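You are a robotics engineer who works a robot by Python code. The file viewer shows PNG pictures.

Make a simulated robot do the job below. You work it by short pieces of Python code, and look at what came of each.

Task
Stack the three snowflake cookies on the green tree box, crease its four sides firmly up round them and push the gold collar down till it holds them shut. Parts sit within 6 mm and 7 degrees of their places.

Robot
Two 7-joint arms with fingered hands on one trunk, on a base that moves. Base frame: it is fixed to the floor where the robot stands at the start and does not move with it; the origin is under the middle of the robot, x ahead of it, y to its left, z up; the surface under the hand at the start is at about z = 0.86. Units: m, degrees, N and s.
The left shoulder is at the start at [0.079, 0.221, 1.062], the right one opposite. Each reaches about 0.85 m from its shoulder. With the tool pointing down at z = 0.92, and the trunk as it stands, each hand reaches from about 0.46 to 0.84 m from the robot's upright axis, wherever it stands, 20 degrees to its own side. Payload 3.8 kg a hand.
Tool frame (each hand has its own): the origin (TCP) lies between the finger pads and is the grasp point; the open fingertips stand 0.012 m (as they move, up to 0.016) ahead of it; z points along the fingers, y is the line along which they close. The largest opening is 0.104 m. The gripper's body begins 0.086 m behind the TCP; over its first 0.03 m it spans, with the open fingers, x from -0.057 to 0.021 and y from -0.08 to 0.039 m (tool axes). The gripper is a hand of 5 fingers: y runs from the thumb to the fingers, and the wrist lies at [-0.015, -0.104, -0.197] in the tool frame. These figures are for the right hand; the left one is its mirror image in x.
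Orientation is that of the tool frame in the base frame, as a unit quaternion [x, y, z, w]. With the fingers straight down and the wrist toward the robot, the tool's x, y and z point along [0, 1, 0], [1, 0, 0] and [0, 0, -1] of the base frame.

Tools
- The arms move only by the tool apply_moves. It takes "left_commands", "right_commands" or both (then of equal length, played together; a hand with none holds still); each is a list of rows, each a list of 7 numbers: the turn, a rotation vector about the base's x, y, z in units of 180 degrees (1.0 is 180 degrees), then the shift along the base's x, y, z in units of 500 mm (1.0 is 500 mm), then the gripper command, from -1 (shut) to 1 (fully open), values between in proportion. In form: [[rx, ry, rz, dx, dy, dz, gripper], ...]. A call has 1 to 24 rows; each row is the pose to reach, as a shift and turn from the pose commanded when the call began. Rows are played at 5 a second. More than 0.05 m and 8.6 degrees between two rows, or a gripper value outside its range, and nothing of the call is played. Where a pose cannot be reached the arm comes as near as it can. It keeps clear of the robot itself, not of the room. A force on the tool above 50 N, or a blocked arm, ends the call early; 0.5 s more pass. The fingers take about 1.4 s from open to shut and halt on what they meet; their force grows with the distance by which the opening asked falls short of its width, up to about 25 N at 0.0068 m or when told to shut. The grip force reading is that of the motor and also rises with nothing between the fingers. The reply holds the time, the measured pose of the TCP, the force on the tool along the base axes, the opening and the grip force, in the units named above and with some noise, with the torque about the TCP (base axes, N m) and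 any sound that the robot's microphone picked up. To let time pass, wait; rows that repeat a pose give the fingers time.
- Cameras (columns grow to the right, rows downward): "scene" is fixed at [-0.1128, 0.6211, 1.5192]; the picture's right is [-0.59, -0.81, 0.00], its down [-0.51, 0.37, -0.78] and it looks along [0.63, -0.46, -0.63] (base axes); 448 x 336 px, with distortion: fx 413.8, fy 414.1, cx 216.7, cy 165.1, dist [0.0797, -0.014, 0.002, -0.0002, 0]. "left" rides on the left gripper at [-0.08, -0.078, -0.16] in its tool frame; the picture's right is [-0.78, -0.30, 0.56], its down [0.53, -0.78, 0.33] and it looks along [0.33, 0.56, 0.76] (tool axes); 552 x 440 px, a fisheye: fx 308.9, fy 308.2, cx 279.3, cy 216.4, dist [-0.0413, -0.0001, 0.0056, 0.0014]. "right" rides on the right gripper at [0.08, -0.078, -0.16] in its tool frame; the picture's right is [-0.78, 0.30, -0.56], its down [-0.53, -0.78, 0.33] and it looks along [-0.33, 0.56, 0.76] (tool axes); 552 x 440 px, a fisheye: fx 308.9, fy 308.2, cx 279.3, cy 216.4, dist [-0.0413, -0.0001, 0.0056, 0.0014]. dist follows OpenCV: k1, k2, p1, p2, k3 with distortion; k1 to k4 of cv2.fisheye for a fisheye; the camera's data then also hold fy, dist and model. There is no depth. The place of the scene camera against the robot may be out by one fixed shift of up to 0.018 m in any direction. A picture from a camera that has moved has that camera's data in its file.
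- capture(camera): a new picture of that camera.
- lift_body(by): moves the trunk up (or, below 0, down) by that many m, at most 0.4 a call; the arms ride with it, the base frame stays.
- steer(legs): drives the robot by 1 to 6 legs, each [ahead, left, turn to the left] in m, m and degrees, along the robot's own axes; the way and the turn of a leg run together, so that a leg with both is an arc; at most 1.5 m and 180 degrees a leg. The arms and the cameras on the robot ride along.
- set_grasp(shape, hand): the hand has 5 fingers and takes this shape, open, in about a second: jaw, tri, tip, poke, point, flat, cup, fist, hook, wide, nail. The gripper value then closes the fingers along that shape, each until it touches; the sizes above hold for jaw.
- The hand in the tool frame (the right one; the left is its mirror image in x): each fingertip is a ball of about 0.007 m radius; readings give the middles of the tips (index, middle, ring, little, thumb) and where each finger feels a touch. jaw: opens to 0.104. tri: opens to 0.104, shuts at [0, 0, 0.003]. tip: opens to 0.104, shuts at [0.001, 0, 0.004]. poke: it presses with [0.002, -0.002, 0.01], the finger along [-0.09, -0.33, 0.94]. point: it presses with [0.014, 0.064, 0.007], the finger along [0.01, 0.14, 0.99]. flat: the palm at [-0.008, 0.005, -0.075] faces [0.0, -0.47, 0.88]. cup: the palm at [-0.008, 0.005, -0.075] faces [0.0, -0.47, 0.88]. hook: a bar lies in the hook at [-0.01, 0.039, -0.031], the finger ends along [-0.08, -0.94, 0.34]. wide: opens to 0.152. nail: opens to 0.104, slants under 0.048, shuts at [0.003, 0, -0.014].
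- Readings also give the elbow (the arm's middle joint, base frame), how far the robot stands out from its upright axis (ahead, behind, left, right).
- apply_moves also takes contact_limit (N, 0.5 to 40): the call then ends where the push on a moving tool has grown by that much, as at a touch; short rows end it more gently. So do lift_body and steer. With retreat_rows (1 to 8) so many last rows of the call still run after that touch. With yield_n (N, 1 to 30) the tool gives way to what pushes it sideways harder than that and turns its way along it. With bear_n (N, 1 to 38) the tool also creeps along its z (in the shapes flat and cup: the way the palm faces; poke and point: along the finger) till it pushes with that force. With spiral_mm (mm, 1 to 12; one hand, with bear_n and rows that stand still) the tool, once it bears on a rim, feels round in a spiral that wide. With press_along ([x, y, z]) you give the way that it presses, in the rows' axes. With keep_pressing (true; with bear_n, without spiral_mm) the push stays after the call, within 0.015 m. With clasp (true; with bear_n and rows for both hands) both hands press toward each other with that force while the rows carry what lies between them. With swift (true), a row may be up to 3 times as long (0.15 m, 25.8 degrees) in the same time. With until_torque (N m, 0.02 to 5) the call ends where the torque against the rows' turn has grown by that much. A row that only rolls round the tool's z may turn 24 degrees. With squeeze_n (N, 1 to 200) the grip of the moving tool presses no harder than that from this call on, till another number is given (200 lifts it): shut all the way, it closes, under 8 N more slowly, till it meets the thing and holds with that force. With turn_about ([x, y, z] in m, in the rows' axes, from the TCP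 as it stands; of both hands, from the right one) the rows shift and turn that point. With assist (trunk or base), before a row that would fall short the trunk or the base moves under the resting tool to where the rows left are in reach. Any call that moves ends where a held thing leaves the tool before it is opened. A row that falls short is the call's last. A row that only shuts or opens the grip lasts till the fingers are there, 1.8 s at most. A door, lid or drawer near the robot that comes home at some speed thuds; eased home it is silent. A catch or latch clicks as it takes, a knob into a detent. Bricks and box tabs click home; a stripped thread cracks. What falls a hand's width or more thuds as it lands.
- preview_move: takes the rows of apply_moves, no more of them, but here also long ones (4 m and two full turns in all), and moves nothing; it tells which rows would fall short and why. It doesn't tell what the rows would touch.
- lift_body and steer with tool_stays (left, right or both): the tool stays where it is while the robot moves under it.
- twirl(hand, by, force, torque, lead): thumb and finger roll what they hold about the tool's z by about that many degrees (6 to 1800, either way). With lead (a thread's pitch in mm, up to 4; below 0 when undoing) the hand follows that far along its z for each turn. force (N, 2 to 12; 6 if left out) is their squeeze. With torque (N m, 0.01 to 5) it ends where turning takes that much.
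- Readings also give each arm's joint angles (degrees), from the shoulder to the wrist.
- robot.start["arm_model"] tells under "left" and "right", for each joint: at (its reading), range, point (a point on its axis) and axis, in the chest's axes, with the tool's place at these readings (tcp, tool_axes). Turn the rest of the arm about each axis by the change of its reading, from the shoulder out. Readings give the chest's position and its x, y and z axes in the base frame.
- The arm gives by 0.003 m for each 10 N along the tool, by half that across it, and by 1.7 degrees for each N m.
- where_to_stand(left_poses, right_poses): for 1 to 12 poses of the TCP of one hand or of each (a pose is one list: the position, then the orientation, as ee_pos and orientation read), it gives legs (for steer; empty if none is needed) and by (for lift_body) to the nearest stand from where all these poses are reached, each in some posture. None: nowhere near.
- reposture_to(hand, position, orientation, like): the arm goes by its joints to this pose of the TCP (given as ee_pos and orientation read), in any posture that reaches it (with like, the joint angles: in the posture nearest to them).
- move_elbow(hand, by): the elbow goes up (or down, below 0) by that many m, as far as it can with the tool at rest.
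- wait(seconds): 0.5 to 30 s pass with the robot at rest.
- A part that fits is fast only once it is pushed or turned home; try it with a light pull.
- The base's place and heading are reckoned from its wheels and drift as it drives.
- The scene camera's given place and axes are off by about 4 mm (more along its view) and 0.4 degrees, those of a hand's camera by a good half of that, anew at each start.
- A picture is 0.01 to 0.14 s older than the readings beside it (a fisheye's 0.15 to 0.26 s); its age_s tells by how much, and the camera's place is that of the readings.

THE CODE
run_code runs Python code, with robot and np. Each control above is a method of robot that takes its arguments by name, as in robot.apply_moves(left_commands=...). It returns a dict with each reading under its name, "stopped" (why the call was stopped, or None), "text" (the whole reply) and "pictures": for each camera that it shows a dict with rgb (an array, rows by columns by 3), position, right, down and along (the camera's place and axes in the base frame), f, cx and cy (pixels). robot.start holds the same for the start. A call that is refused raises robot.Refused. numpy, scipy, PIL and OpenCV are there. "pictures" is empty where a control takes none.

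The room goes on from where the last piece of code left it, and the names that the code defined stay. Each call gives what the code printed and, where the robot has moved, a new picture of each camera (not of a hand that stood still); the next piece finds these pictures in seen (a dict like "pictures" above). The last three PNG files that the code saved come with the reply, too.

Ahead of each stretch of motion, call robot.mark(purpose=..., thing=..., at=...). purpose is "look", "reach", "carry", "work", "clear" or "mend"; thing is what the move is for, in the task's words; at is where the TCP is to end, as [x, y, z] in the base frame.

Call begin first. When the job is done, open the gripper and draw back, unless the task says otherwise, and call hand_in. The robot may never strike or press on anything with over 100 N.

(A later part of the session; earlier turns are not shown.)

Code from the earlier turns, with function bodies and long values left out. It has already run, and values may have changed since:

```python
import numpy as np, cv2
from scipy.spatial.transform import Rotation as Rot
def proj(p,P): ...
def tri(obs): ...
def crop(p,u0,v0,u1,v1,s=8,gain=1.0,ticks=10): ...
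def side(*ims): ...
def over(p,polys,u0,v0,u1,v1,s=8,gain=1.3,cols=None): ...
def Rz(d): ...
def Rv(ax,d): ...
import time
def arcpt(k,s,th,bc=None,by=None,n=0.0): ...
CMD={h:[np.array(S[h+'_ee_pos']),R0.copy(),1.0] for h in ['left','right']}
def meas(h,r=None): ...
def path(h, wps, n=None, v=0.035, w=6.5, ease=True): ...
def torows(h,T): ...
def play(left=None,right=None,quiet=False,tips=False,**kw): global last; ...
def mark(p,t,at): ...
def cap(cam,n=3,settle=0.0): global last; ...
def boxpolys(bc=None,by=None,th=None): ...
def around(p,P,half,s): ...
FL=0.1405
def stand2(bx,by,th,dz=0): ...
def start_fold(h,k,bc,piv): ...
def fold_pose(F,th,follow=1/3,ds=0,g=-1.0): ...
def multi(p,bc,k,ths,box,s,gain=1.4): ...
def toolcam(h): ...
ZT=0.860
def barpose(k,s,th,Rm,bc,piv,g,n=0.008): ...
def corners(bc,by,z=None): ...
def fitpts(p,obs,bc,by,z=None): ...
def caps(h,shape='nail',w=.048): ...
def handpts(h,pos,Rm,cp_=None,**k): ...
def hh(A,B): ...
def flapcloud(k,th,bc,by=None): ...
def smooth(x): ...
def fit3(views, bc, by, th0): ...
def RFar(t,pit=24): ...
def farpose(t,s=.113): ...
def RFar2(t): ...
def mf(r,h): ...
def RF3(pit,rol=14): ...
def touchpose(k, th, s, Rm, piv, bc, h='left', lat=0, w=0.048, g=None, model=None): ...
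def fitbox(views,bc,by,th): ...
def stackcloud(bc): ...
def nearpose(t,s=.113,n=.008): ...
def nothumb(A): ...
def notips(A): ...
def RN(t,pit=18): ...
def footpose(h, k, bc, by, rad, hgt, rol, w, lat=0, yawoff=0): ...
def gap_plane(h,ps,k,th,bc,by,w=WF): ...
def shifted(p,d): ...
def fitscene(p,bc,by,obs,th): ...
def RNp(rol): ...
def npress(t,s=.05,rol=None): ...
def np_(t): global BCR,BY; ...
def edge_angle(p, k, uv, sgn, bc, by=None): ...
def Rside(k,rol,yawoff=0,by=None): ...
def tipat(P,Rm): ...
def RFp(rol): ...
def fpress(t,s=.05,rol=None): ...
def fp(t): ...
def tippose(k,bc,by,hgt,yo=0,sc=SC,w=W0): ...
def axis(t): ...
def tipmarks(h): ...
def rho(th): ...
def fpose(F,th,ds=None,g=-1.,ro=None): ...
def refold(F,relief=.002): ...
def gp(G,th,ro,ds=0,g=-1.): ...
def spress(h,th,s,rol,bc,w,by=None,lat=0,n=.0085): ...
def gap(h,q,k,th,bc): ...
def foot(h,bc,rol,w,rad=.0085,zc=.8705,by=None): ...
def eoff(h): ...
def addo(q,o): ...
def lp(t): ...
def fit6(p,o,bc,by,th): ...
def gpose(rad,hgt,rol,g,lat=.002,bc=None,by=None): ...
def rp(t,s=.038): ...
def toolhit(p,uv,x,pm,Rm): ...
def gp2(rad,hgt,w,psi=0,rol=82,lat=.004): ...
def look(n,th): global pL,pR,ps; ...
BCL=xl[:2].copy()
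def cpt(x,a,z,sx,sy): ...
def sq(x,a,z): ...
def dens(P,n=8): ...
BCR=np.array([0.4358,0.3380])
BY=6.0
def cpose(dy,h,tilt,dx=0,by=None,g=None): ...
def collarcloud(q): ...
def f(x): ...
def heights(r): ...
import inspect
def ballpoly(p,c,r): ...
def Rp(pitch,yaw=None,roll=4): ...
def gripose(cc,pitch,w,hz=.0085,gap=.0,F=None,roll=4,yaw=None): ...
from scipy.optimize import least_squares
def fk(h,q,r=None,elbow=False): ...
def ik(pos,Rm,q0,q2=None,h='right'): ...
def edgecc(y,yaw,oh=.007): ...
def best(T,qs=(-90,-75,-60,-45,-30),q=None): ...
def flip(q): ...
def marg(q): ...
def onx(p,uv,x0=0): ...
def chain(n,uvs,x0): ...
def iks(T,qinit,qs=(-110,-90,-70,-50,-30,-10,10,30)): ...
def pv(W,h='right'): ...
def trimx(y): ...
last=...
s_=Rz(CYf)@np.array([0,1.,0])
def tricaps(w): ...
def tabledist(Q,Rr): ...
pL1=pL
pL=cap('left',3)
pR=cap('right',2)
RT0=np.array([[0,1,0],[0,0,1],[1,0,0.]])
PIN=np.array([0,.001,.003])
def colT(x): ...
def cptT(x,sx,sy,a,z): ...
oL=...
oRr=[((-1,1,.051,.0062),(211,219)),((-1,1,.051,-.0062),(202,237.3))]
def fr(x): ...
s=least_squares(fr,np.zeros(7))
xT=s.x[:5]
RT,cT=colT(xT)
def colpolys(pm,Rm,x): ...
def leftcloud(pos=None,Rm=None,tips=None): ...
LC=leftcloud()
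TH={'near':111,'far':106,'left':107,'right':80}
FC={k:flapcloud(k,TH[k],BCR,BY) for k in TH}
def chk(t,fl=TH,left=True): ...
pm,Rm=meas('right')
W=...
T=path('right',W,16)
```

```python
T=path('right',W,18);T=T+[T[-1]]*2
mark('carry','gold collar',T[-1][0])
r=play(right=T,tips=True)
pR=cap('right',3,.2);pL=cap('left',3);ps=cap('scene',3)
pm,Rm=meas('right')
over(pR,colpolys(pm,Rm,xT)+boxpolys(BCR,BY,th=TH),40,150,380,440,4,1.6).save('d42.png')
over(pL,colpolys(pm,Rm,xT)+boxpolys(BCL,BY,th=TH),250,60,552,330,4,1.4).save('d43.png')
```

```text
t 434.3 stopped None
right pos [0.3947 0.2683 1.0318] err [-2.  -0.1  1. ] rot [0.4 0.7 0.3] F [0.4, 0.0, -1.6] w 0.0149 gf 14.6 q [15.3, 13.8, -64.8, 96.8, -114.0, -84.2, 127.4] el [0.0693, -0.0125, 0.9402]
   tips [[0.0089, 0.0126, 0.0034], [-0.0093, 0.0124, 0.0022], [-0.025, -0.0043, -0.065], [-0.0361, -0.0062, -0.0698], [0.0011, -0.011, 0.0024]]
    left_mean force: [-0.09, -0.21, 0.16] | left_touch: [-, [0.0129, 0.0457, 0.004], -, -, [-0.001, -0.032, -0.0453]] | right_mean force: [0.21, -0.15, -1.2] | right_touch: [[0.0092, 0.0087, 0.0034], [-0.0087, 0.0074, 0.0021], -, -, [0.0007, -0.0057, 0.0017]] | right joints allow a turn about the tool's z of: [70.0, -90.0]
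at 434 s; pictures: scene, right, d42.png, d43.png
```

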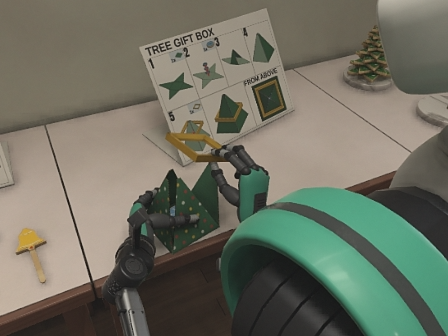

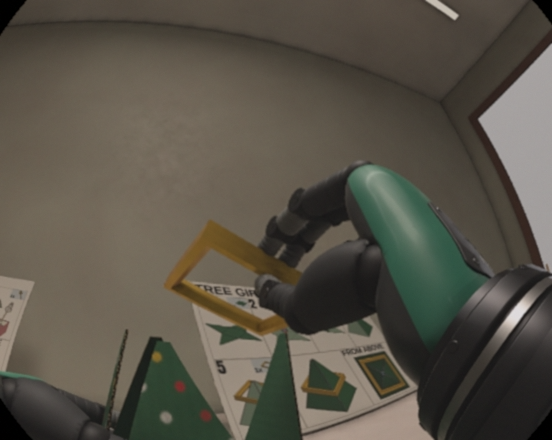

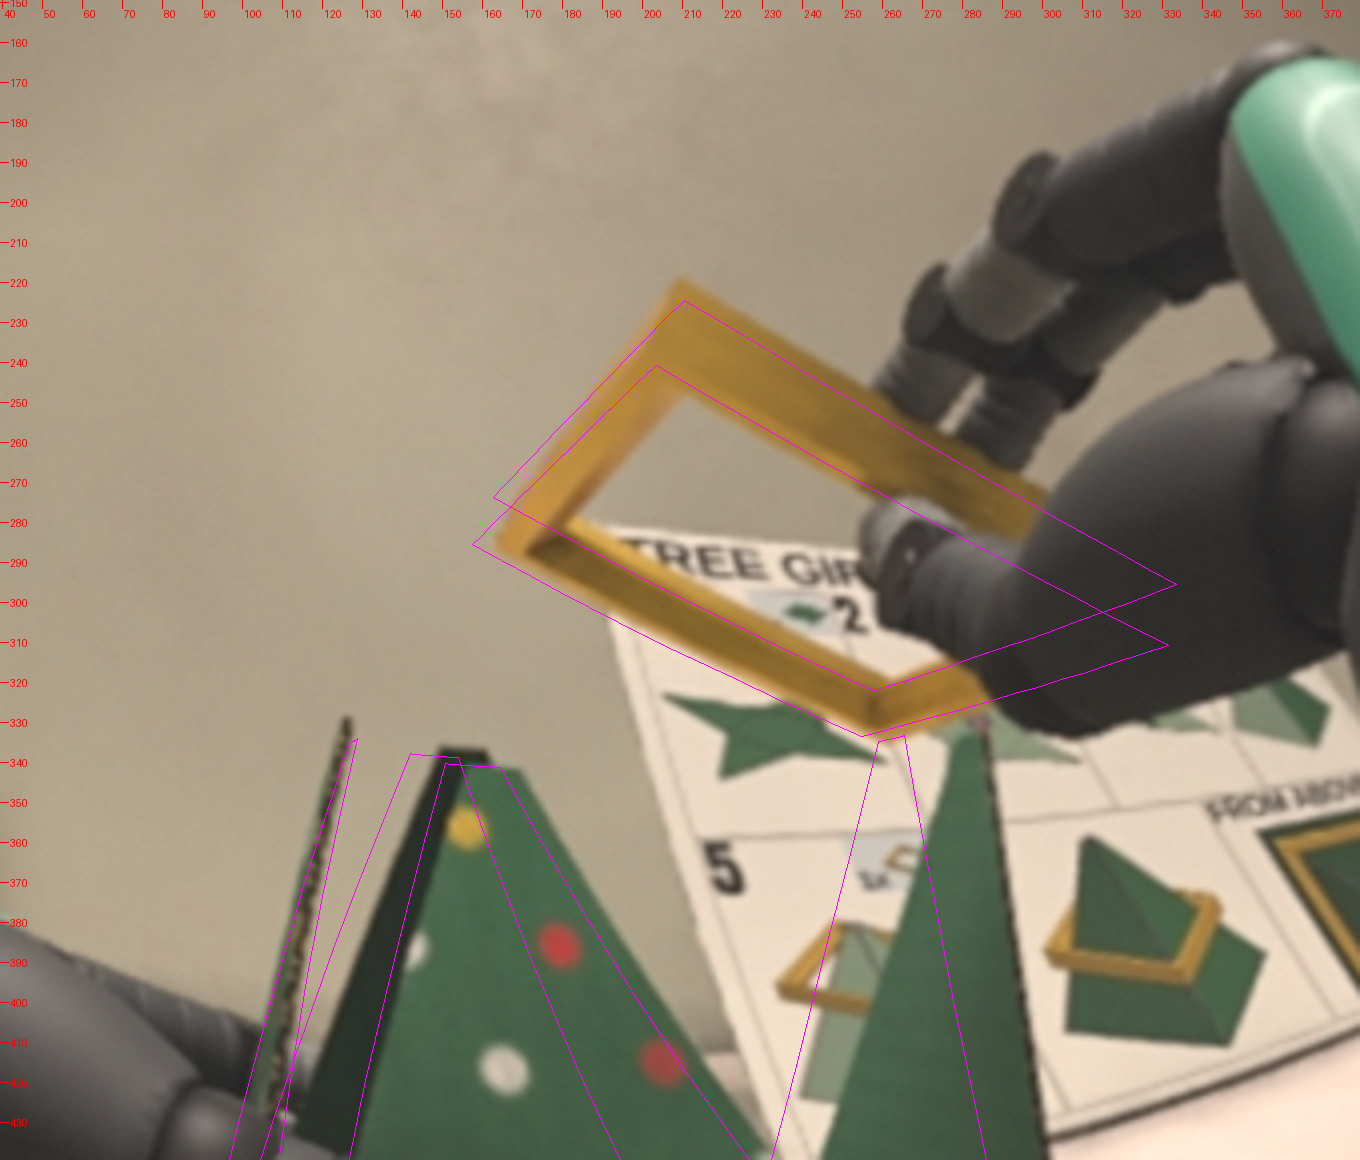

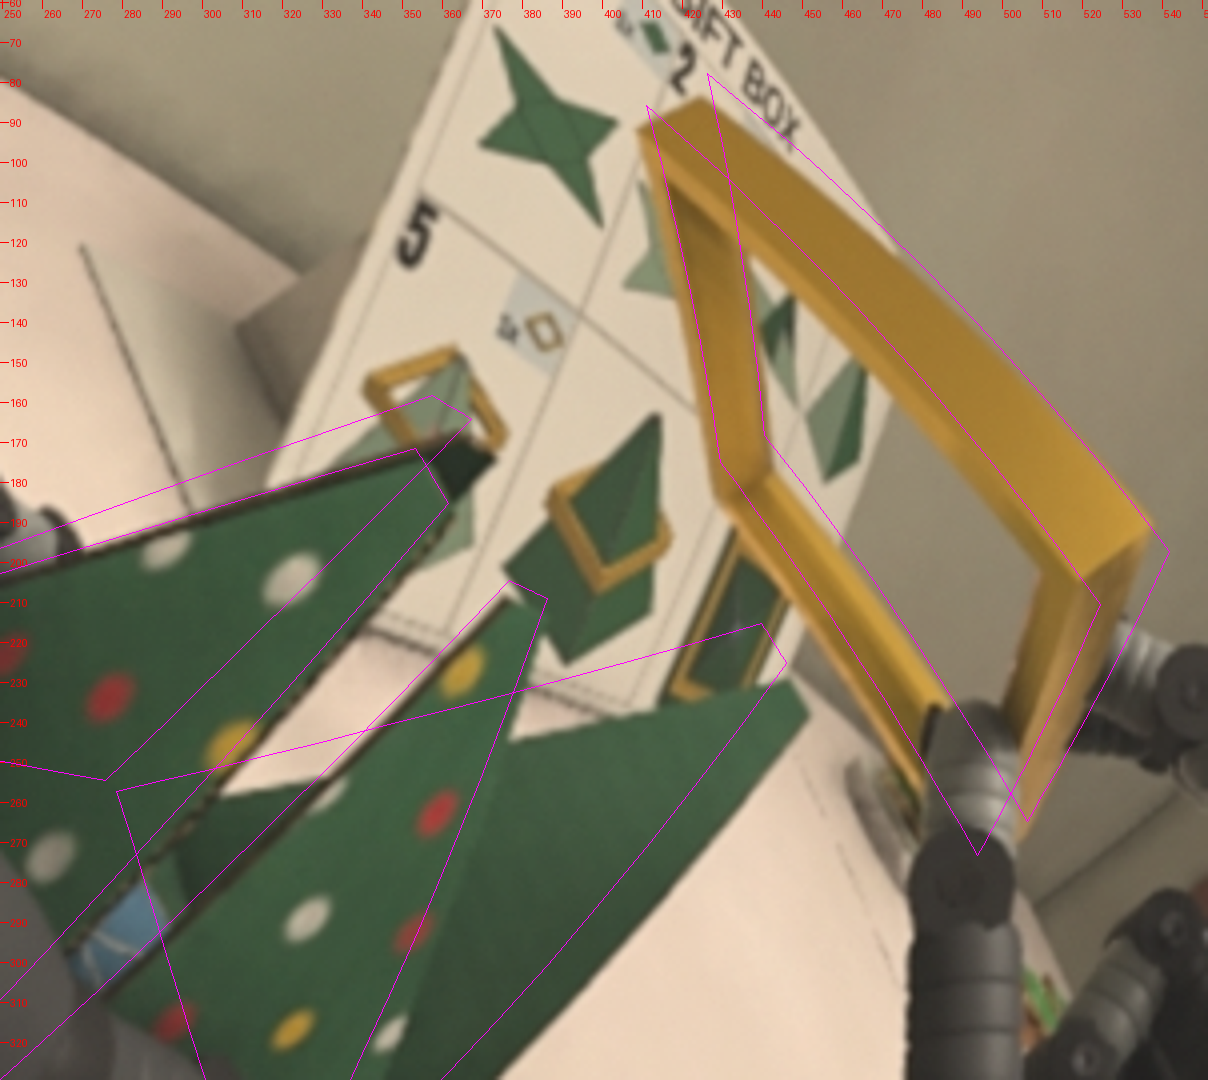

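```python
side(crop(pR,110,315,185,360,10,1.7),crop(pR,245,310,300,355,10,1.7),crop(pR,150,255,195,300,10,1.7)).save('d44.png')
side(crop(pL,340,155,400,225,9,1.6),crop(pL,415,170,470,245,9,1.6),crop(pL,500,175,550,225,9,1.6)).save('d45.png')
```

```text
at 434 s; pictures: d44.png, d45.png
```

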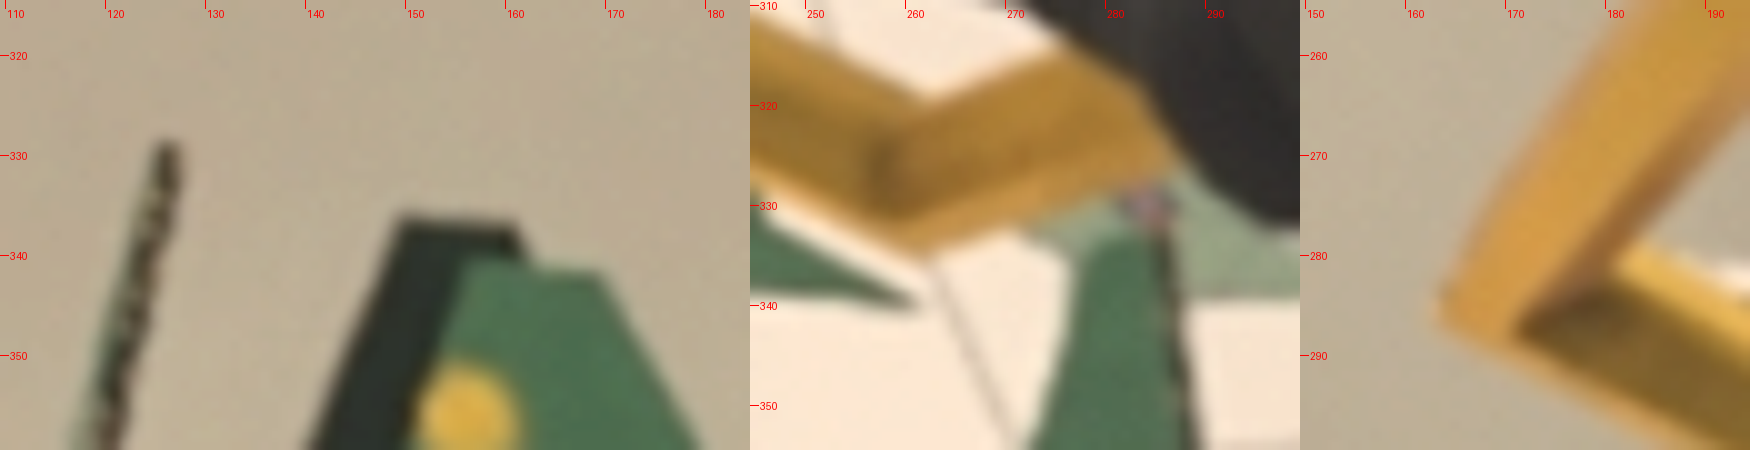

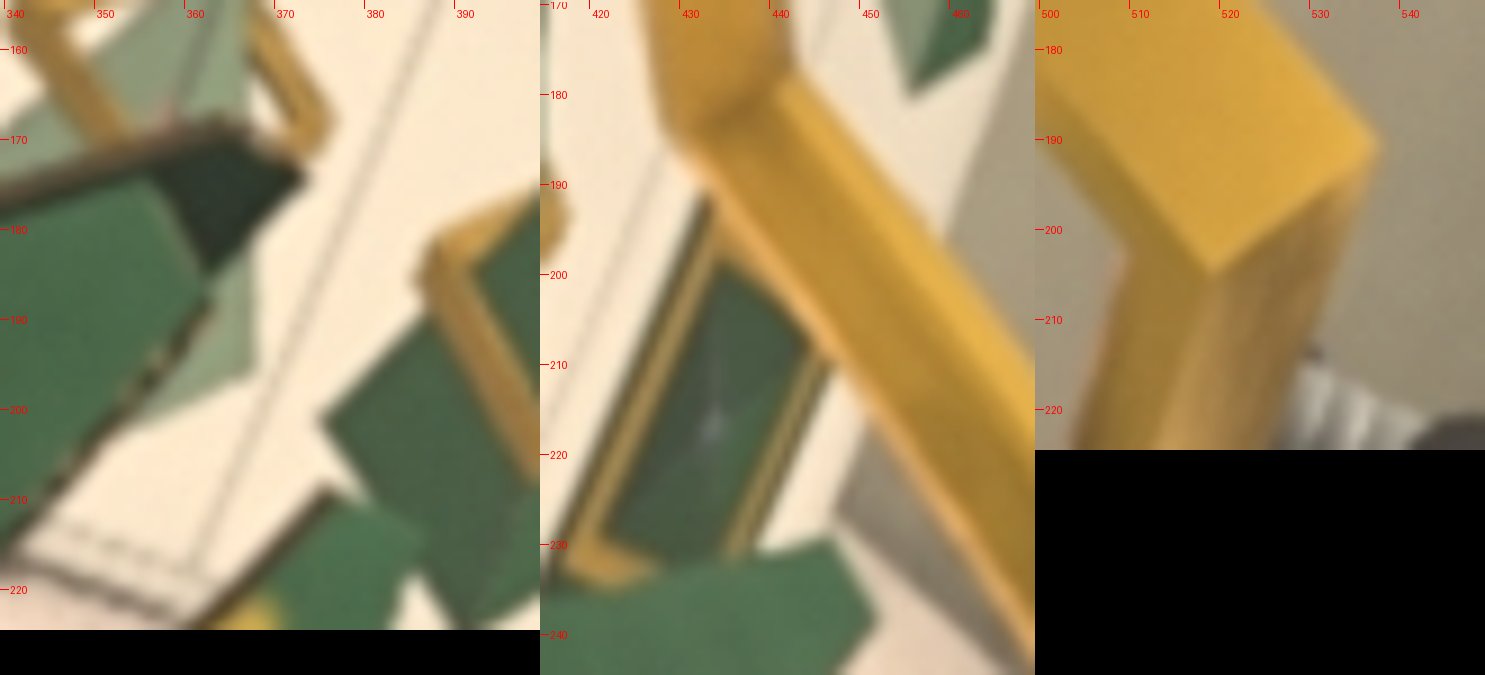

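```python
pm,Rm=meas('right')
oL=[((1,1,.051,-.0062),(408.5,91.5)),((1,1,.051,.0062),(424.5,83.5)),((1,-1,.051,-.0062),(427.8,183.5)),((-1,1,.051,.0062),(537.7,190)),((-1,1,.051,-.0062),(518.7,204.6)),((1,-1,.0393,0),(442,177))]
oRr=[((-1,1,.051,.0062),(209.5,218.5)),((-1,1,.051,-.0062),(201,237)),((1,1,.051,-.0062),(162,285)),((1,-1,.051,-.0062),(260.5,335.3)),((1,-1,.0393,0),(262,318.7))]
tipobs={'right':[((446.2,228.2),(277,333.3)),((452,238),(284.5,332))],'near':[((377,209.3),(156.3,340)),((386.5,213.5),(169.3,341.2))],'far':[((364,168.5),(148.8,335.8)),((373.7,174),(160.7,336.6))],'left':[((362.5,185),(125.6,328.2))]}
def shifted(p,d,w=(0,0,0)):
    q=dict(p);q['position']=p['position']+d;Rw=Rot.from_rotvec(w).as_matrix()
    for k in ('right','down','along'):q[k]=Rw@p[k]
    return q
def fr(x,out=False):
    qL=shifted(pL,x[5:8],x[8:11]);qR=shifted(pR,np.zeros(3),x[11:14])
    e=[np.ravel(proj(qL,pm+Rm@cptT(x,*c)))-uv for c,uv in oL]+[np.ravel(proj(qR,pm+Rm@cptT(x,*c)))-uv for c,uv in oRr]
    X={}
    for k,l in tipobs.items():
        X[k]=[]
        for a,b in l:
            P,res=tri([(qL,a),(qR,b)]);X[k].append(P)
            e+=[np.ravel(proj(qL,P))-a,np.ravel(proj(qR,P))-b]
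    if out:return X,qL,qR
    return np.r_[np.concatenate(e),x[3]*700,x[4]*300,x[5:8]*150,x[8:14]*70]
s=least_squares(fr,np.r_[xT,np.zeros(9)]);print(s.x.round(4),s.fun.round(1))
X,qL,qR=fr(s.x,True);xT=s.x[:5];RT,cT=colT(xT);camfix=s.x[5:].copy()
Bm=Rz(BY)
for k in X: print(k,[((P-np.r_[BCR,ZT])@Bm).round(4).tolist() for P in X[k]])
print('collar centre',((pm+Rm@cT-np.r_[BCR,ZT])@Bm).round(4),(Bm.T@Rm@RT).round(3))
```

```text
[ 8.541  -0.5103 -3.8634 -0.0009  0.0016 -0.0011  0.0017  0.0029  0.0051  0.0035 -0.0012 -0.      0.0126  0.0077] [ 0.2 -0.8 -1.2 -0.5  1.3 -1.5 -1.1  1.   0.9 -0.7 -1.1  2.8 -0.4  1.4  0.6 -1.5  1.4  0.1  1.5 -2.2 -2.8  1.6  0.  -0.  -0.   0.  -0.  -0.   0.  -0.   0.7
 -0.2 -0.3  0.5  0.1 -0.1 -0.1  0.1  0.3 -0.1 -0.1  0.2  0.  -0.  -0.   0.  -0.2  0.   0.  -0.1 -0.6  0.5 -0.2  0.3  0.4  0.4  0.2 -0.1 -0.   0.9  0.5]
right [[-0.0019, -0.0933, 0.1367], [-0.011, -0.0939, 0.1366]]
near [[-0.0071, 0.0024, 0.1301], [-0.0074, -0.0062, 0.13]]
far [[0.0184, 0.0017, 0.1349], [0.0179, -0.0071, 0.135]]
left [[-0.004, 0.0216, 0.1366]]
collar centre [ 0.0018 -0.0664  0.1715] [[ 0.998  0.062  0.024]
 [-0.047  0.914 -0.403]
 [-0.047  0.401  0.915]]
at 434 s; pictures: none, as the robot has not moved
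```

```python
BCRo=np.array(BCR).copy();BYo=BY
BCR=np.array(BCR)+(Bm@np.array([-.002,-.002,0]))[:2];BY=3.3
W=[cpose(-.070,.156,22,.005),cpose(-.067,.139,22,.005),cpose(-.045,.136,22,.005),cpose(0.003,.136,22,.005)]
T=path('right',W,14);T=T+[T[-1]]*2
txt=robot.preview_move(right_commands=torows('right',T))['text'];print(txt)
if 'short' not in txt:
    mark('carry','gold collar',T[-1][0])
    r=play(right=T,tips=True)
    pR=cap('right',3,.2);pL=cap('left',3);ps=cap('scene',3)
    side(crop(pR,120,190,380,440,3,1.6),crop(pL,250,60,520,330,3,1.4)).save('d46.png');crop(ps,120,140,260,270,7,1.5).save('d47.png')
```

```text
every row is in reach
right fingertips at the last pose, as now bent (base frame): [[0.388, 0.339, 1.011], [0.391, 0.322, 1.004], [0.327, 0.31, 0.972], [0.324, 0.299, 0.965], [0.391, 0.341, 0.986]]
t 437.6 stopped None
right pos [0.388  0.3349 0.9939] err [-1.1 -0.2 -0.1] rot [ 0.5  0.6 -0.1] F [0.3, -0.1, -0.5] w 0.0143 gf 13.8 q [18.4, 0.8, -68.7, 76.3, -118.8, -90.8, 132.1] el [0.0819, 0.0551, 0.9414]
   tips [[0.0088, 0.0127, 0.0032], [-0.0098, 0.0121, 0.0014], [-0.025, -0.0043, -0.065], [-0.0361, -0.0062, -0.0698], [0.0011, -0.011, 0.0024]]
    left_mean force: [0.15, 0.61, 0.94] | left_touch: [-, [0.0129, 0.0468, 0.004], -, -, [-0.0003, -0.0303, -0.0452]] | right_mean force: [-0.18, -0.1, -1.62] | right_touch: [[0.0078, 0.0082, 0.0024], [-0.0086, 0.0069, 0.0017], -, -, [0.0008, -0.006, 0.0022]] | right joints allow a turn about the tool's z of: [40.0, -100.0]
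at 438 s; pictures: scene, right, d46.png, d47.png
```

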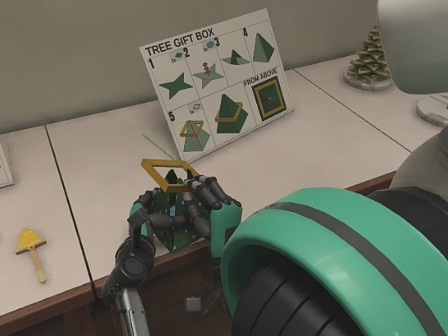

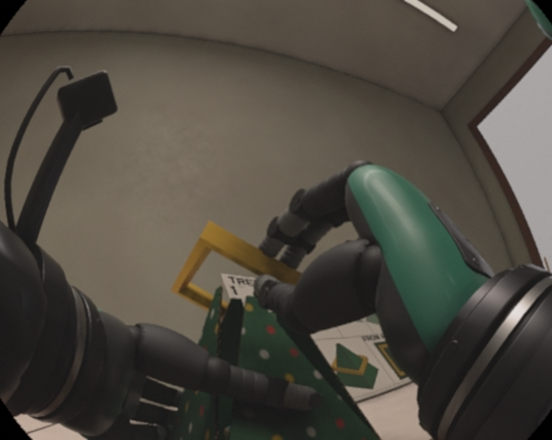

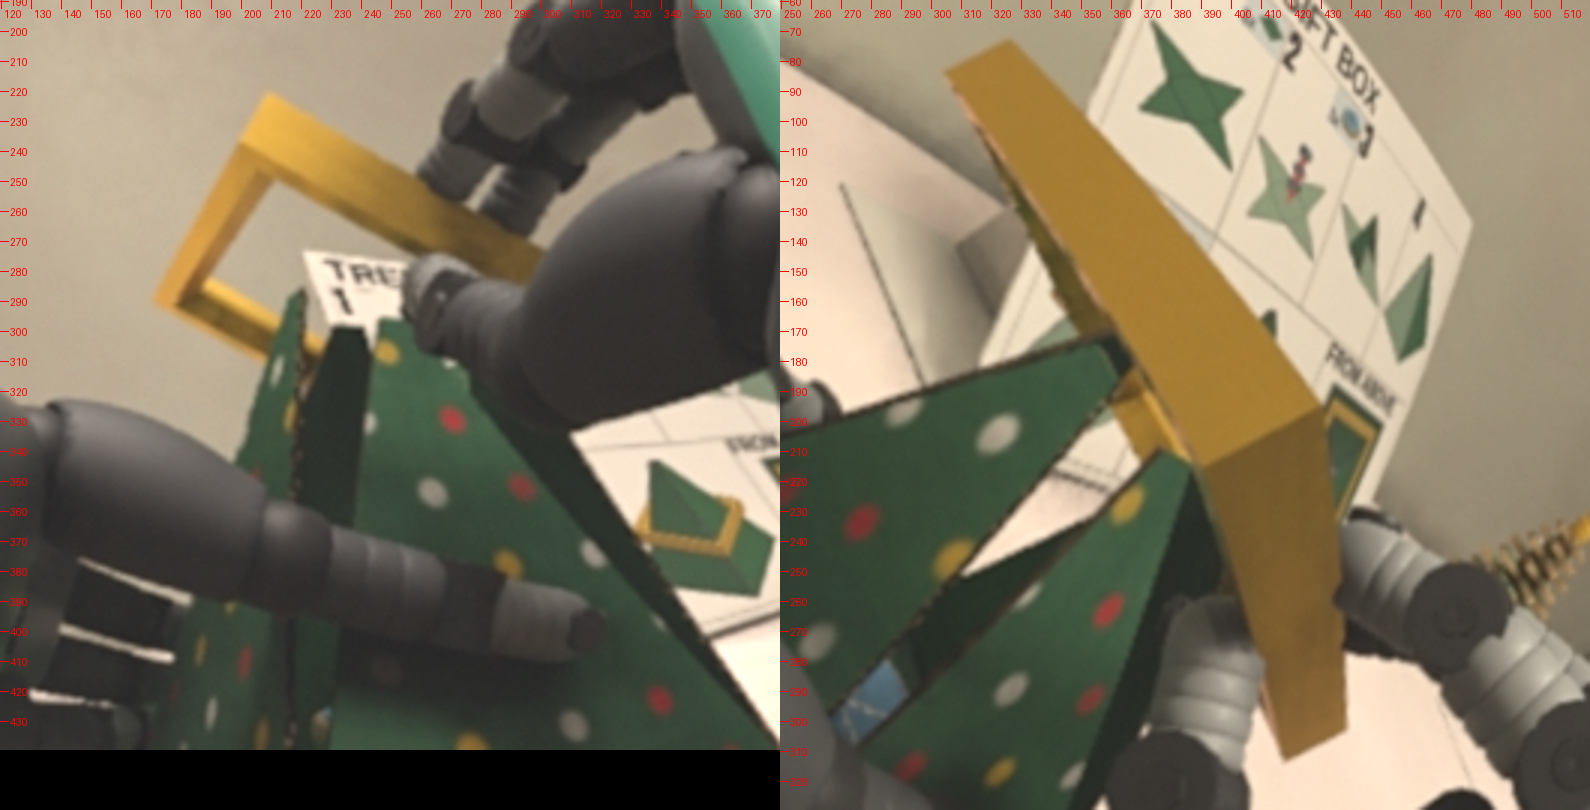

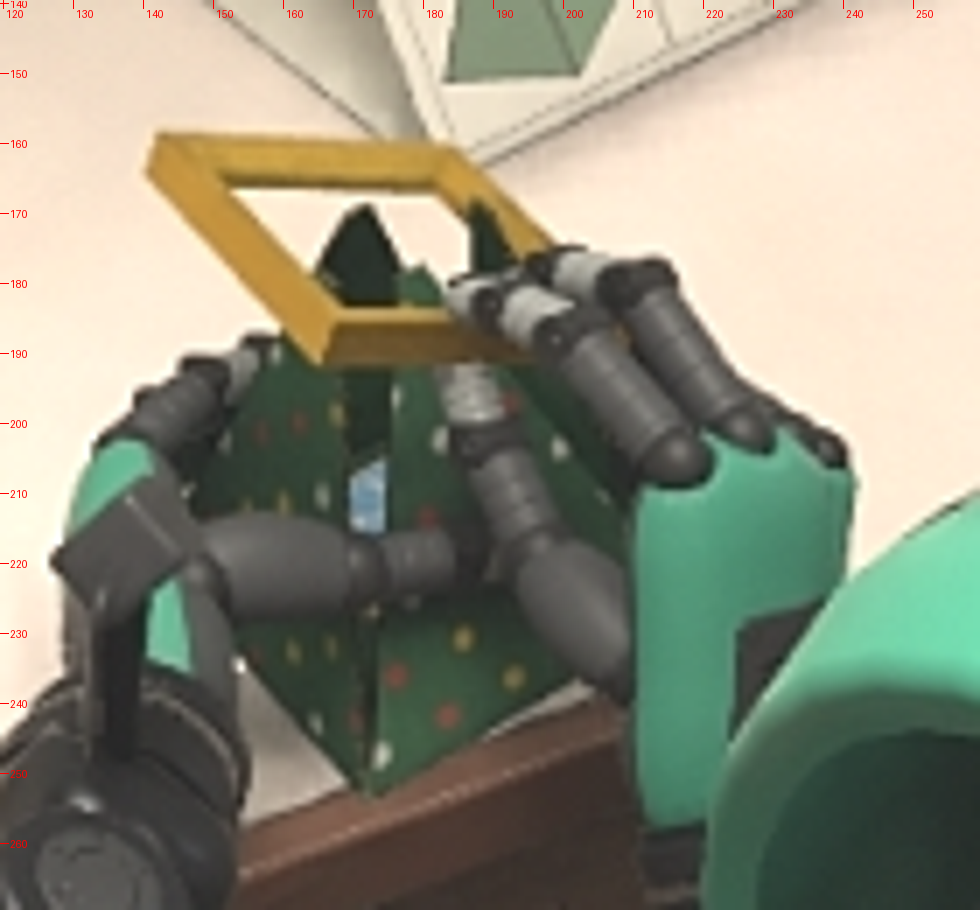

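```python
def fitcol(oL,oRr,x0,free=False):
    pm,Rm=meas('right')
    def fr(x):
        qL=shifted(pL,x[5:8],camfix[3:6]);qR=shifted(pR,np.zeros(3),camfix[6:9])
        e=[np.ravel(proj(qL,pm+Rm@cptT(x,*c)))-uv for c,uv in oL]+[np.ravel(proj(qR,pm+Rm@cptT(x,*c)))-uv for c,uv in oRr]
        return np.r_[np.concatenate(e),x[3]*400,x[4]*300,(x[5:8]-camfix[:3])*400]
    s=least_squares(fr,np.r_[x0,camfix[:3]]);print(s.x.round(4),s.fun.round(1))
    RT,cT=colT(s.x);Bm=Rz(BY)
    print('collar centre',((pm+Rm@cT-np.r_[BCR,ZT])@Bm).round(4),'yaw,pitch(down),roll',Rot.from_matrix(Bm.T@Rm@RT).as_euler('ZYX',degrees=True).round(1))
    return s.x[:5]
oL=[((1,1,.051,-.0062),(304.5,83.5)),((1,1,.051,.0062),(326,72.5)),((-1,1,.051,-.0062),(391,215)),((-1,1,.051,.0062),(429.5,195)),((-1,-1,.051,-.0062),(418,313)),((-1,-1,.051,.0062),(438.5,302))]
oRr=[((-1,1,.051,.0062),(208.5,220)),((-1,1,.051,-.0062),(199,237)),((1,1,.051,-.0062),(170,290.5))]
x2=fitcol(oL,oRr,xT)
qL=shifted(pL,camfix[:3],camfix[3:6]);qR=shifted(pR,np.zeros(3),camfix[6:9])
for k,a,b in (('left',(362.5,185),(220,285.5)),('near',(376,209.3),(245,295.5)),('far',(364,168.5),(230,298))):
    P,res=tri([(qL,a),(qR,b)]);print(k,((P-np.r_[BCR,ZT])@Rz(BY)).round(4),res)
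```

```text
[ 8.997   1.8466 -8.8348  0.0008  0.0017  0.0005  0.002   0.0033] [ 0.5 -0.6 -1.3  0.4  1.6 -0.7 -1.6  0.6  1.3 -0.4 -0.5  0.9 -0.5  1.3  0.7 -1.1  0.4 -1.2  0.3  0.5  0.6  0.1  0.2]
collar centre [ 0.0056 -0.0006  0.1336] yaw,pitch(down),roll [-4.1  2.8 25.5]
left [-0.0019  0.0223  0.136 ] [array([-0.5, -0.1]), array([ 0.3, -0.2])]
near [-0.0046  0.0041  0.1291] [array([-0.1, -0. ]), array([ 0.1, -0.1])]
far [0.0215 0.0039 0.1341] [array([-0.8, -0.1]), array([ 0.4, -0.3])]
at 438 s; pictures: none, as the robot has not moved
```

```python
xT=x2;RT,cT=colT(xT)
LC=leftcloud();LC=(LC[0]+np.r_[BCRo-BCR,0],LC[1],LC[2])
TH={'near':111,'far':106,'left':107,'right':103};FC={k:flapcloud(k,TH[k],BCR,BY) for k in TH}
W=[cpose(.004,.127,13,.006),cpose(.003,.117,0,.005)]
for t in W:print(t[0].round(3),chk(t))
T=path('right',W,7);T=T+[T[-1]]*2
txt=robot.preview_move(right_commands=torows('right',T))['text'];print(txt)
if 'short' not in txt:
    mark('carry','gold collar',T[-1][0])
    r=play(right=T,tips=True)
    pR=cap('right',3,.2);pL=cap('left',3);ps=cap('scene',3)
    pm,Rm=meas('right');qL=shifted(pL,camfix[:3],camfix[3:6]);qR=shifted(pR,np.zeros(3),camfix[6:9])
    side(over(qR,colpolys(pm,Rm,xT),120,190,380,440,3,1.6),over(qL,colpolys(pm,Rm,xT),200,90,470,360,3,1.4)).save('d48.png');crop(ps,120,140,260,270,7,1.5).save('d49.png')
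```

```text
[0.388 0.335 0.985] {'table': 46, 'ctab': 110, 'hl': 22, 'cl': 37, 'hf': 15, 'near': 20, 'far': 21, 'left': 23, 'right': 2}
[0.387 0.334 0.976] {'table': 42, 'ctab': 111, 'hl': 16, 'cl': 18, 'hf': 13, 'near': 19, 'far': 18, 'left': 18, 'right': 4}
every row is in reach
right fingertips at the last pose, as now bent (base frame): [[0.386, 0.343, 0.989], [0.388, 0.326, 0.989], [0.329, 0.296, 0.965], [0.327, 0.283, 0.963], [0.39, 0.335, 0.966]]
t 439.7 stopped None
right pos [0.3856 0.3349 0.9761] err [-1.9  1.   0.5] rot [0.1 0.5 0.2] F [0.7, -1.4, -0.9] w 0.0136 gf 13.7 q [20.8, 14.6, -72.7, 84.5, -122.7, -76.5, 121.1] el [0.0944, -0.0142, 0.9488]
   tips [[0.0088, 0.0127, 0.0032], [-0.009, 0.0129, 0.003], [-0.025, -0.0043, -0.065], [-0.0361, -0.0062, -0.0698], [0.0, -0.0118, 0.0024]]
    left_mean force: [-0.2, 0.18, 0.78] | left_touch: [-, [0.0131, 0.0458, 0.0049], -, -, [-0.0008, -0.0308, -0.0454]] | right_mean force: [-0.21, -0.22, -1.36] | right_touch: [[0.0081, 0.0072, 0.0026], [-0.0084, 0.0075, 0.0024], -, -, [0.0003, -0.0066, 0.0031]] | right joints allow a turn about the tool's z of: [70.0, -80.0]
at 440 s; pictures: scene, right, d48.png, d49.png
```

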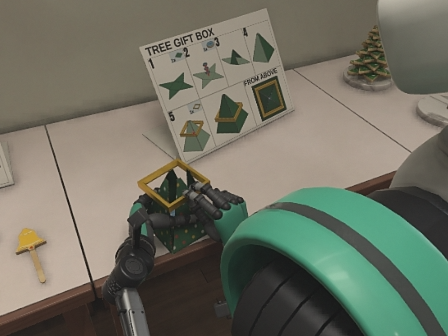

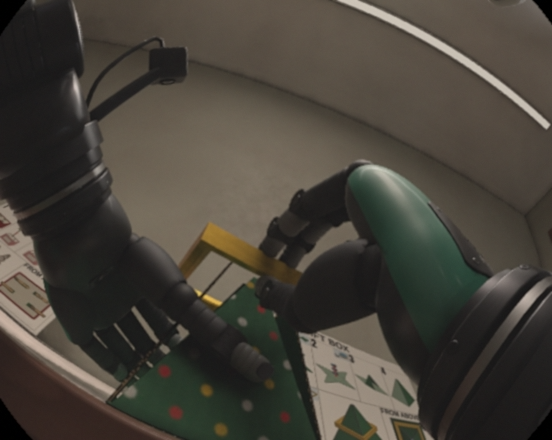

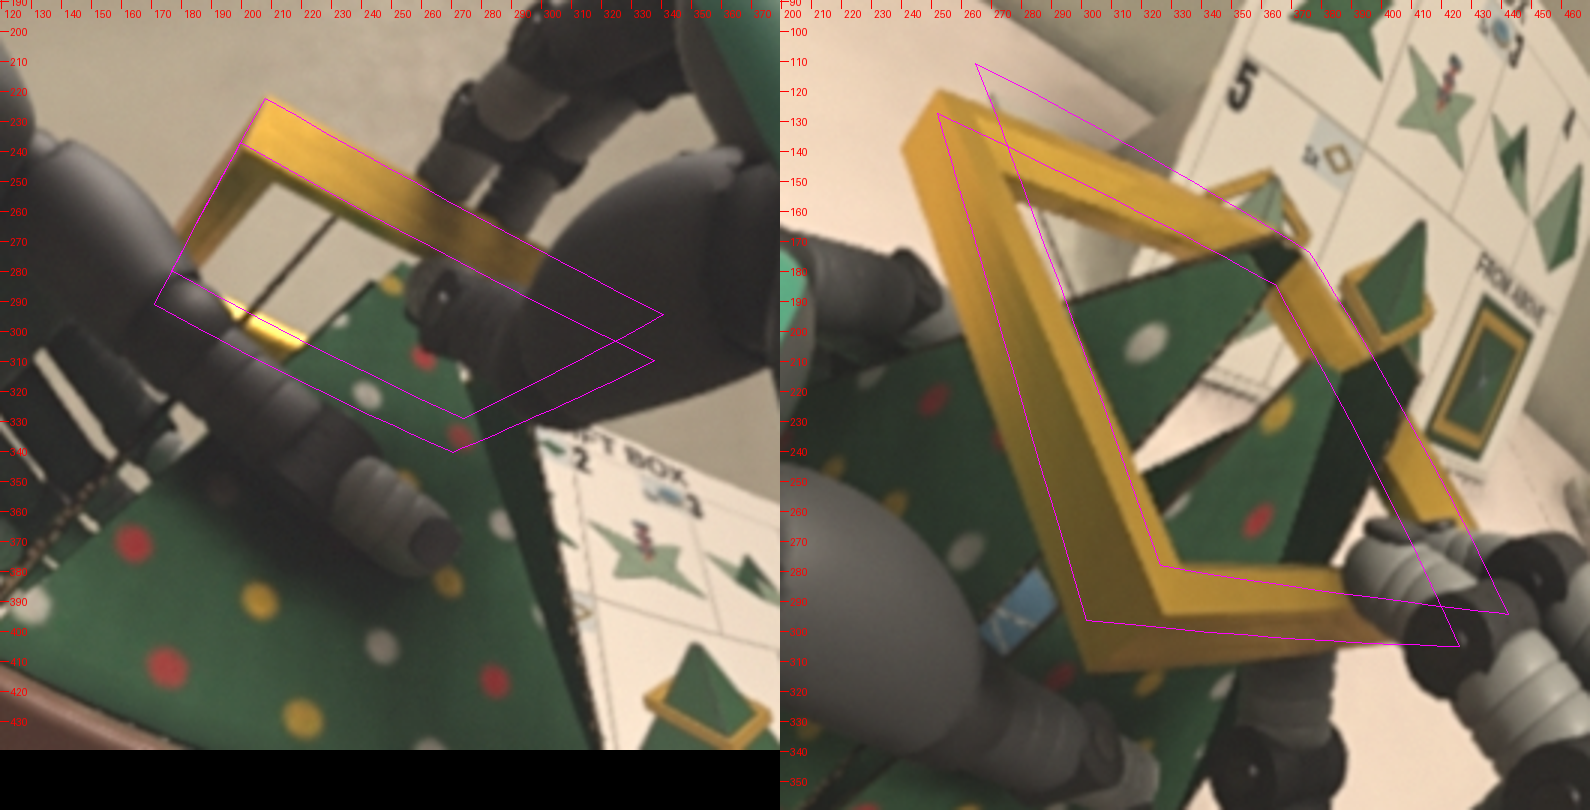

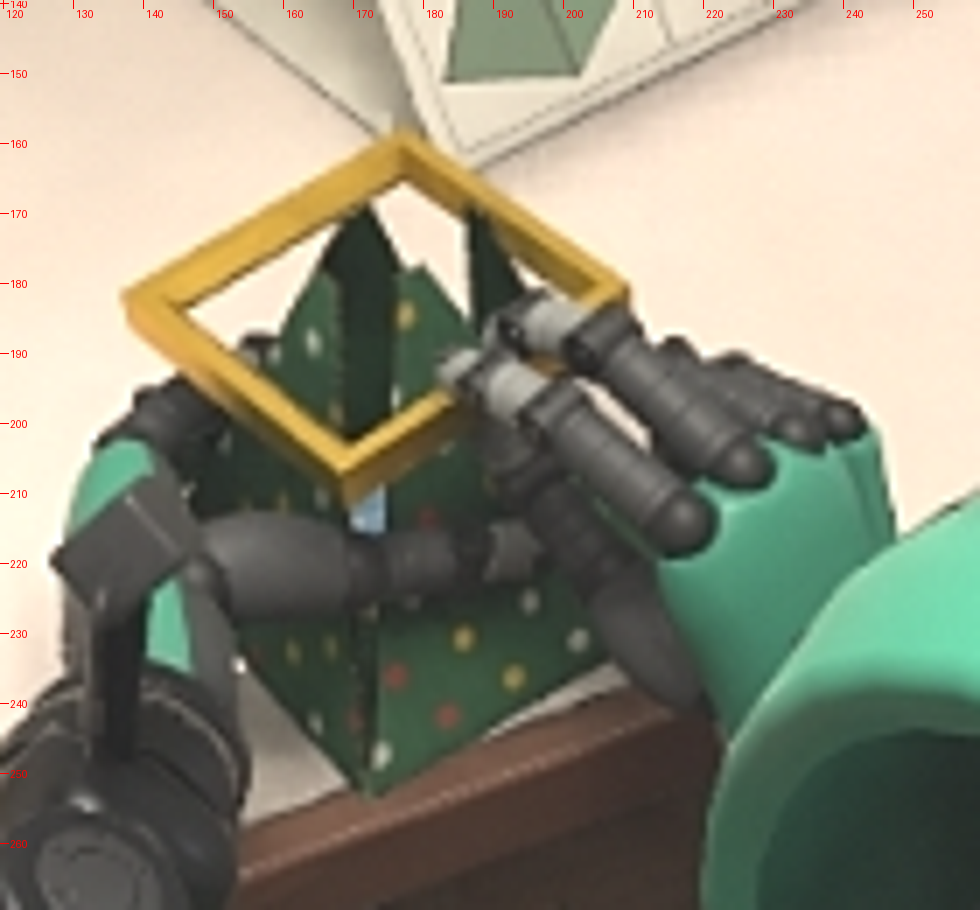

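```python
side(crop(pL,230,110,290,170,9,1.6),crop(pL,290,265,350,325,9,1.6),crop(pL,350,155,410,215,9,1.6)).save('d50.png')
over(qL,boxpolys(BCR,BY,th={'near':112.5,'far':106,'left':106,'right':101}),150,150,430,410,5,1.6).save('d51.png')
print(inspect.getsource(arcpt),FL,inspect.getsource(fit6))
```

```text
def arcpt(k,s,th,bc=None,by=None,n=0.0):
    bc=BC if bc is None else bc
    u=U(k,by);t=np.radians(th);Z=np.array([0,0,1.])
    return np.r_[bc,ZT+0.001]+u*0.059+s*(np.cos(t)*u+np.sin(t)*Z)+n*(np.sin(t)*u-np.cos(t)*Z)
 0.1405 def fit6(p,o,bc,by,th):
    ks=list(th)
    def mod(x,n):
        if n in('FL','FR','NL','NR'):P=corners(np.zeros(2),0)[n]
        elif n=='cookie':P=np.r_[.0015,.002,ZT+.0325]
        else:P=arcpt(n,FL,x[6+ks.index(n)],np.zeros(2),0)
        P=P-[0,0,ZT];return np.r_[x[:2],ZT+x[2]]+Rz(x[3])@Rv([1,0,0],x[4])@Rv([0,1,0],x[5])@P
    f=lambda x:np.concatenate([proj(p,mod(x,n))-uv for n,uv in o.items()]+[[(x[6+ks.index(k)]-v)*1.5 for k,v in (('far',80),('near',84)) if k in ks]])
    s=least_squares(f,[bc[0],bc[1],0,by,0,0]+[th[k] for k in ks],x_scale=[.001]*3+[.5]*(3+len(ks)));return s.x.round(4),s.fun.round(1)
at 440 s; pictures: d50.png, d51.png
```

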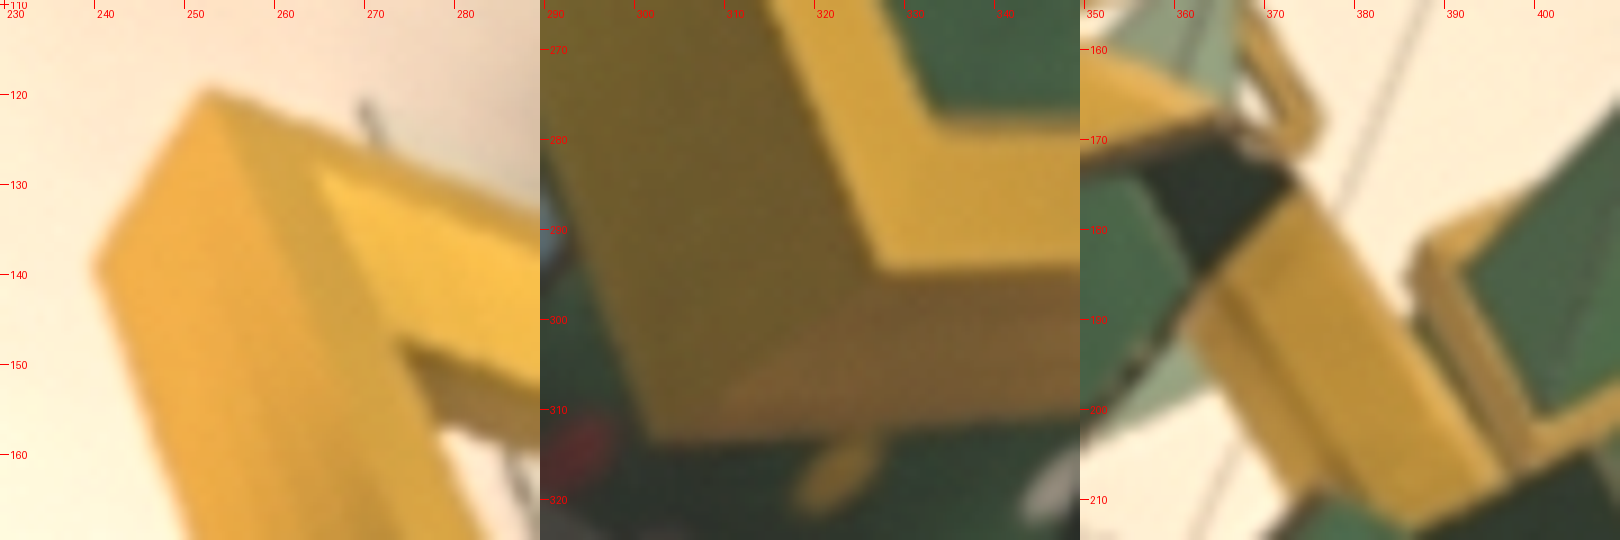

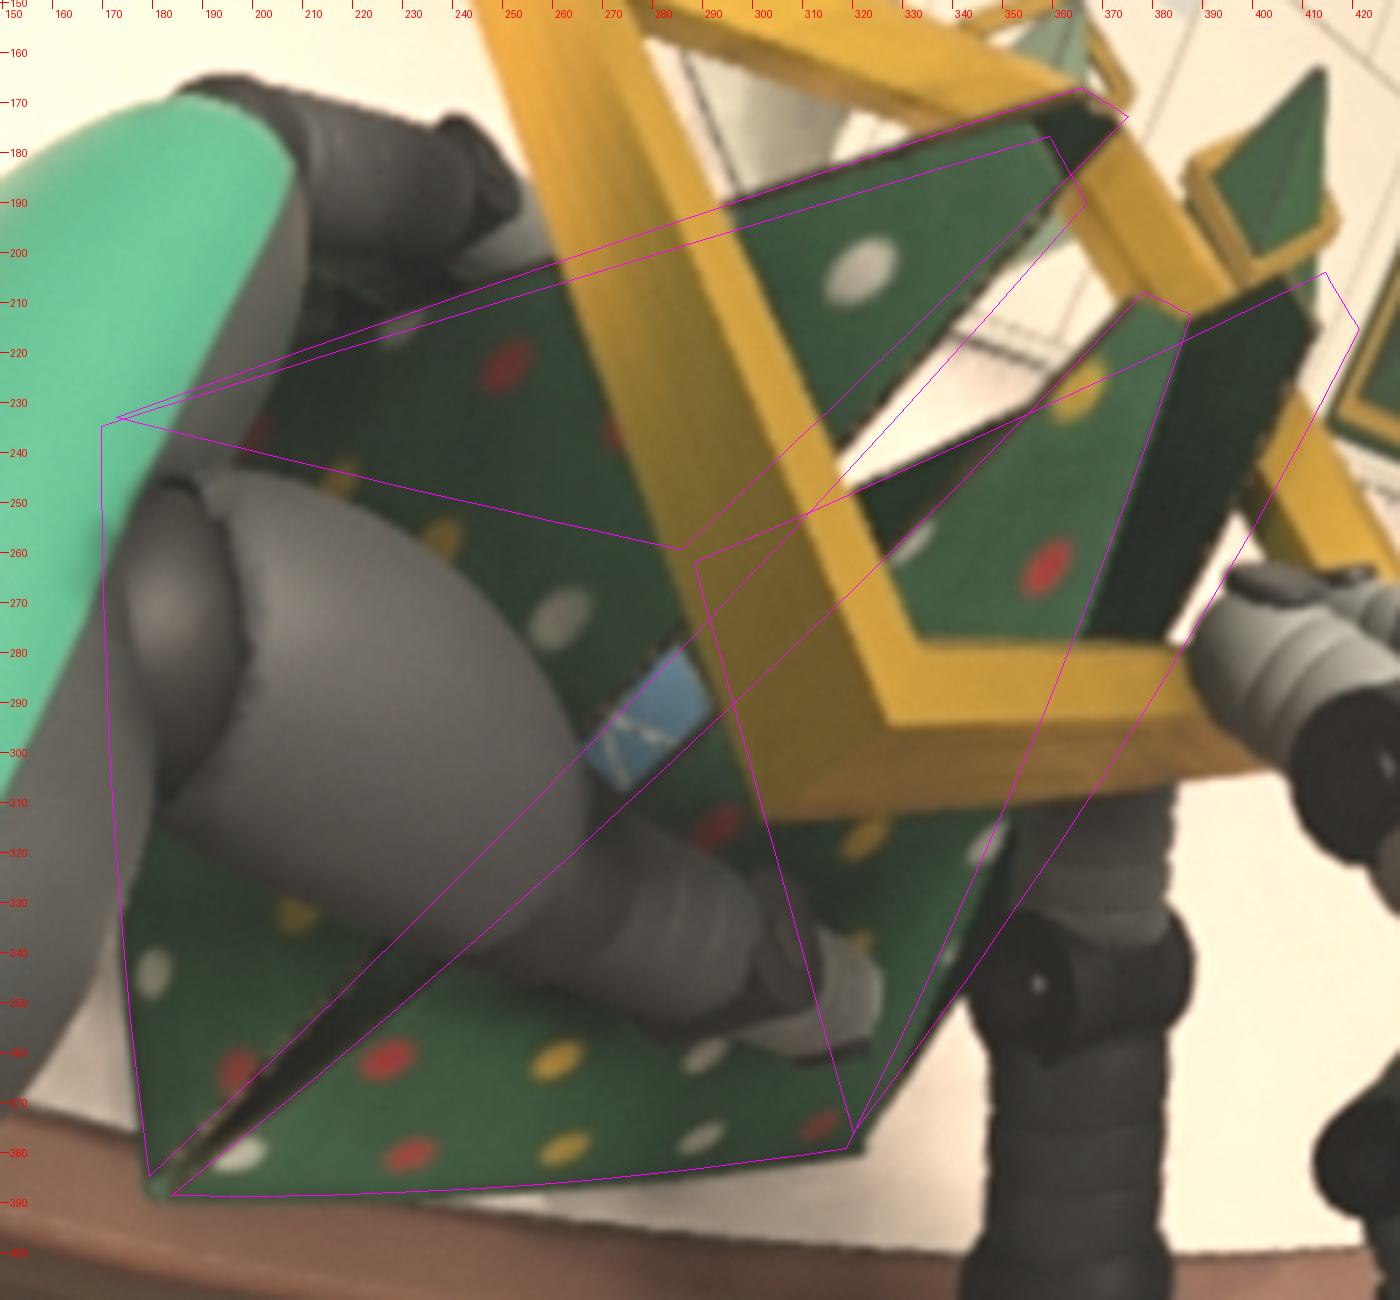

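```python
def pnp(p,obs_,x0):
    def mod(x,c):return np.r_[BCR,ZT]+Rz(BY)@(x[:3]+Rot.from_euler('ZYX',x[3:6],degrees=True).as_matrix()@np.array([c[0]*c[2],c[1]*c[2],c[3]]))
    s=least_squares(lambda x:np.concatenate([np.ravel(proj(p,mod(x,c)))-uv for c,uv in obs_]),x0,x_scale=[.001]*3+[1]*3);print(s.x.round(4),s.fun.round(1));return s.x
oL=[((1,1,.051,.0062),(252,118.5)),((1,1,.051,-.0062),(239.3,138.7)),((-1,1,.051,.0062),(327,294.3)),((-1,1,.051,-.0062),(301.5,313.5)),((1,1,.0447,.0062),(263.3,127.3)),((1,-1,.051,.0062),(371,170.5)),((-1,1,.0447,.0062),(333.5,279.3))]
xw=pnp(qL,oL,np.array([.005,.003,.117,0,0,0]))
pm,Rm=meas('right')
print('by the arm',((pm+Rm@cT-np.r_[BCR,ZT])@Rz(BY)).round(4),Rot.from_matrix(Rz(BY).T@Rm@RT).as_euler('ZYX',degrees=True).round(1))
oRr=[((-1,1,.051,.0062),(208.5,220.3)),((-1,1,.051,-.0062),(199.3,237))]
x3=fitcol(oL,oRr,xT)
```

```text
[-0.0004  0.0081  0.1169  2.9454  3.0512 -2.9477] [-1.1  0.2  0.1 -1.9 -0.6  0.5  1.3  0.1  0.5  1.4  0.3  0.4 -0.6 -0.7]
by the arm [0.0032 0.0042 0.1171] [0.2 0.5 0.1]
[11.2805 -0.644  -5.3309 -0.0011  0.0023 -0.      0.0012  0.0014] [-0.9  0.2  0.2 -1.9 -0.6  0.6  1.3 -0.1  0.6  1.4 -0.1  0.3 -0.7 -0.5 -1.   0.7  1.  -0.7 -0.4  0.7  0.4 -0.2 -0.6]
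collar centre [0.001  0.0072 0.1151] yaw,pitch(down),roll [ 3.1  2.9 -2.9]
at 440 s; pictures: none, as the robot has not moved
```

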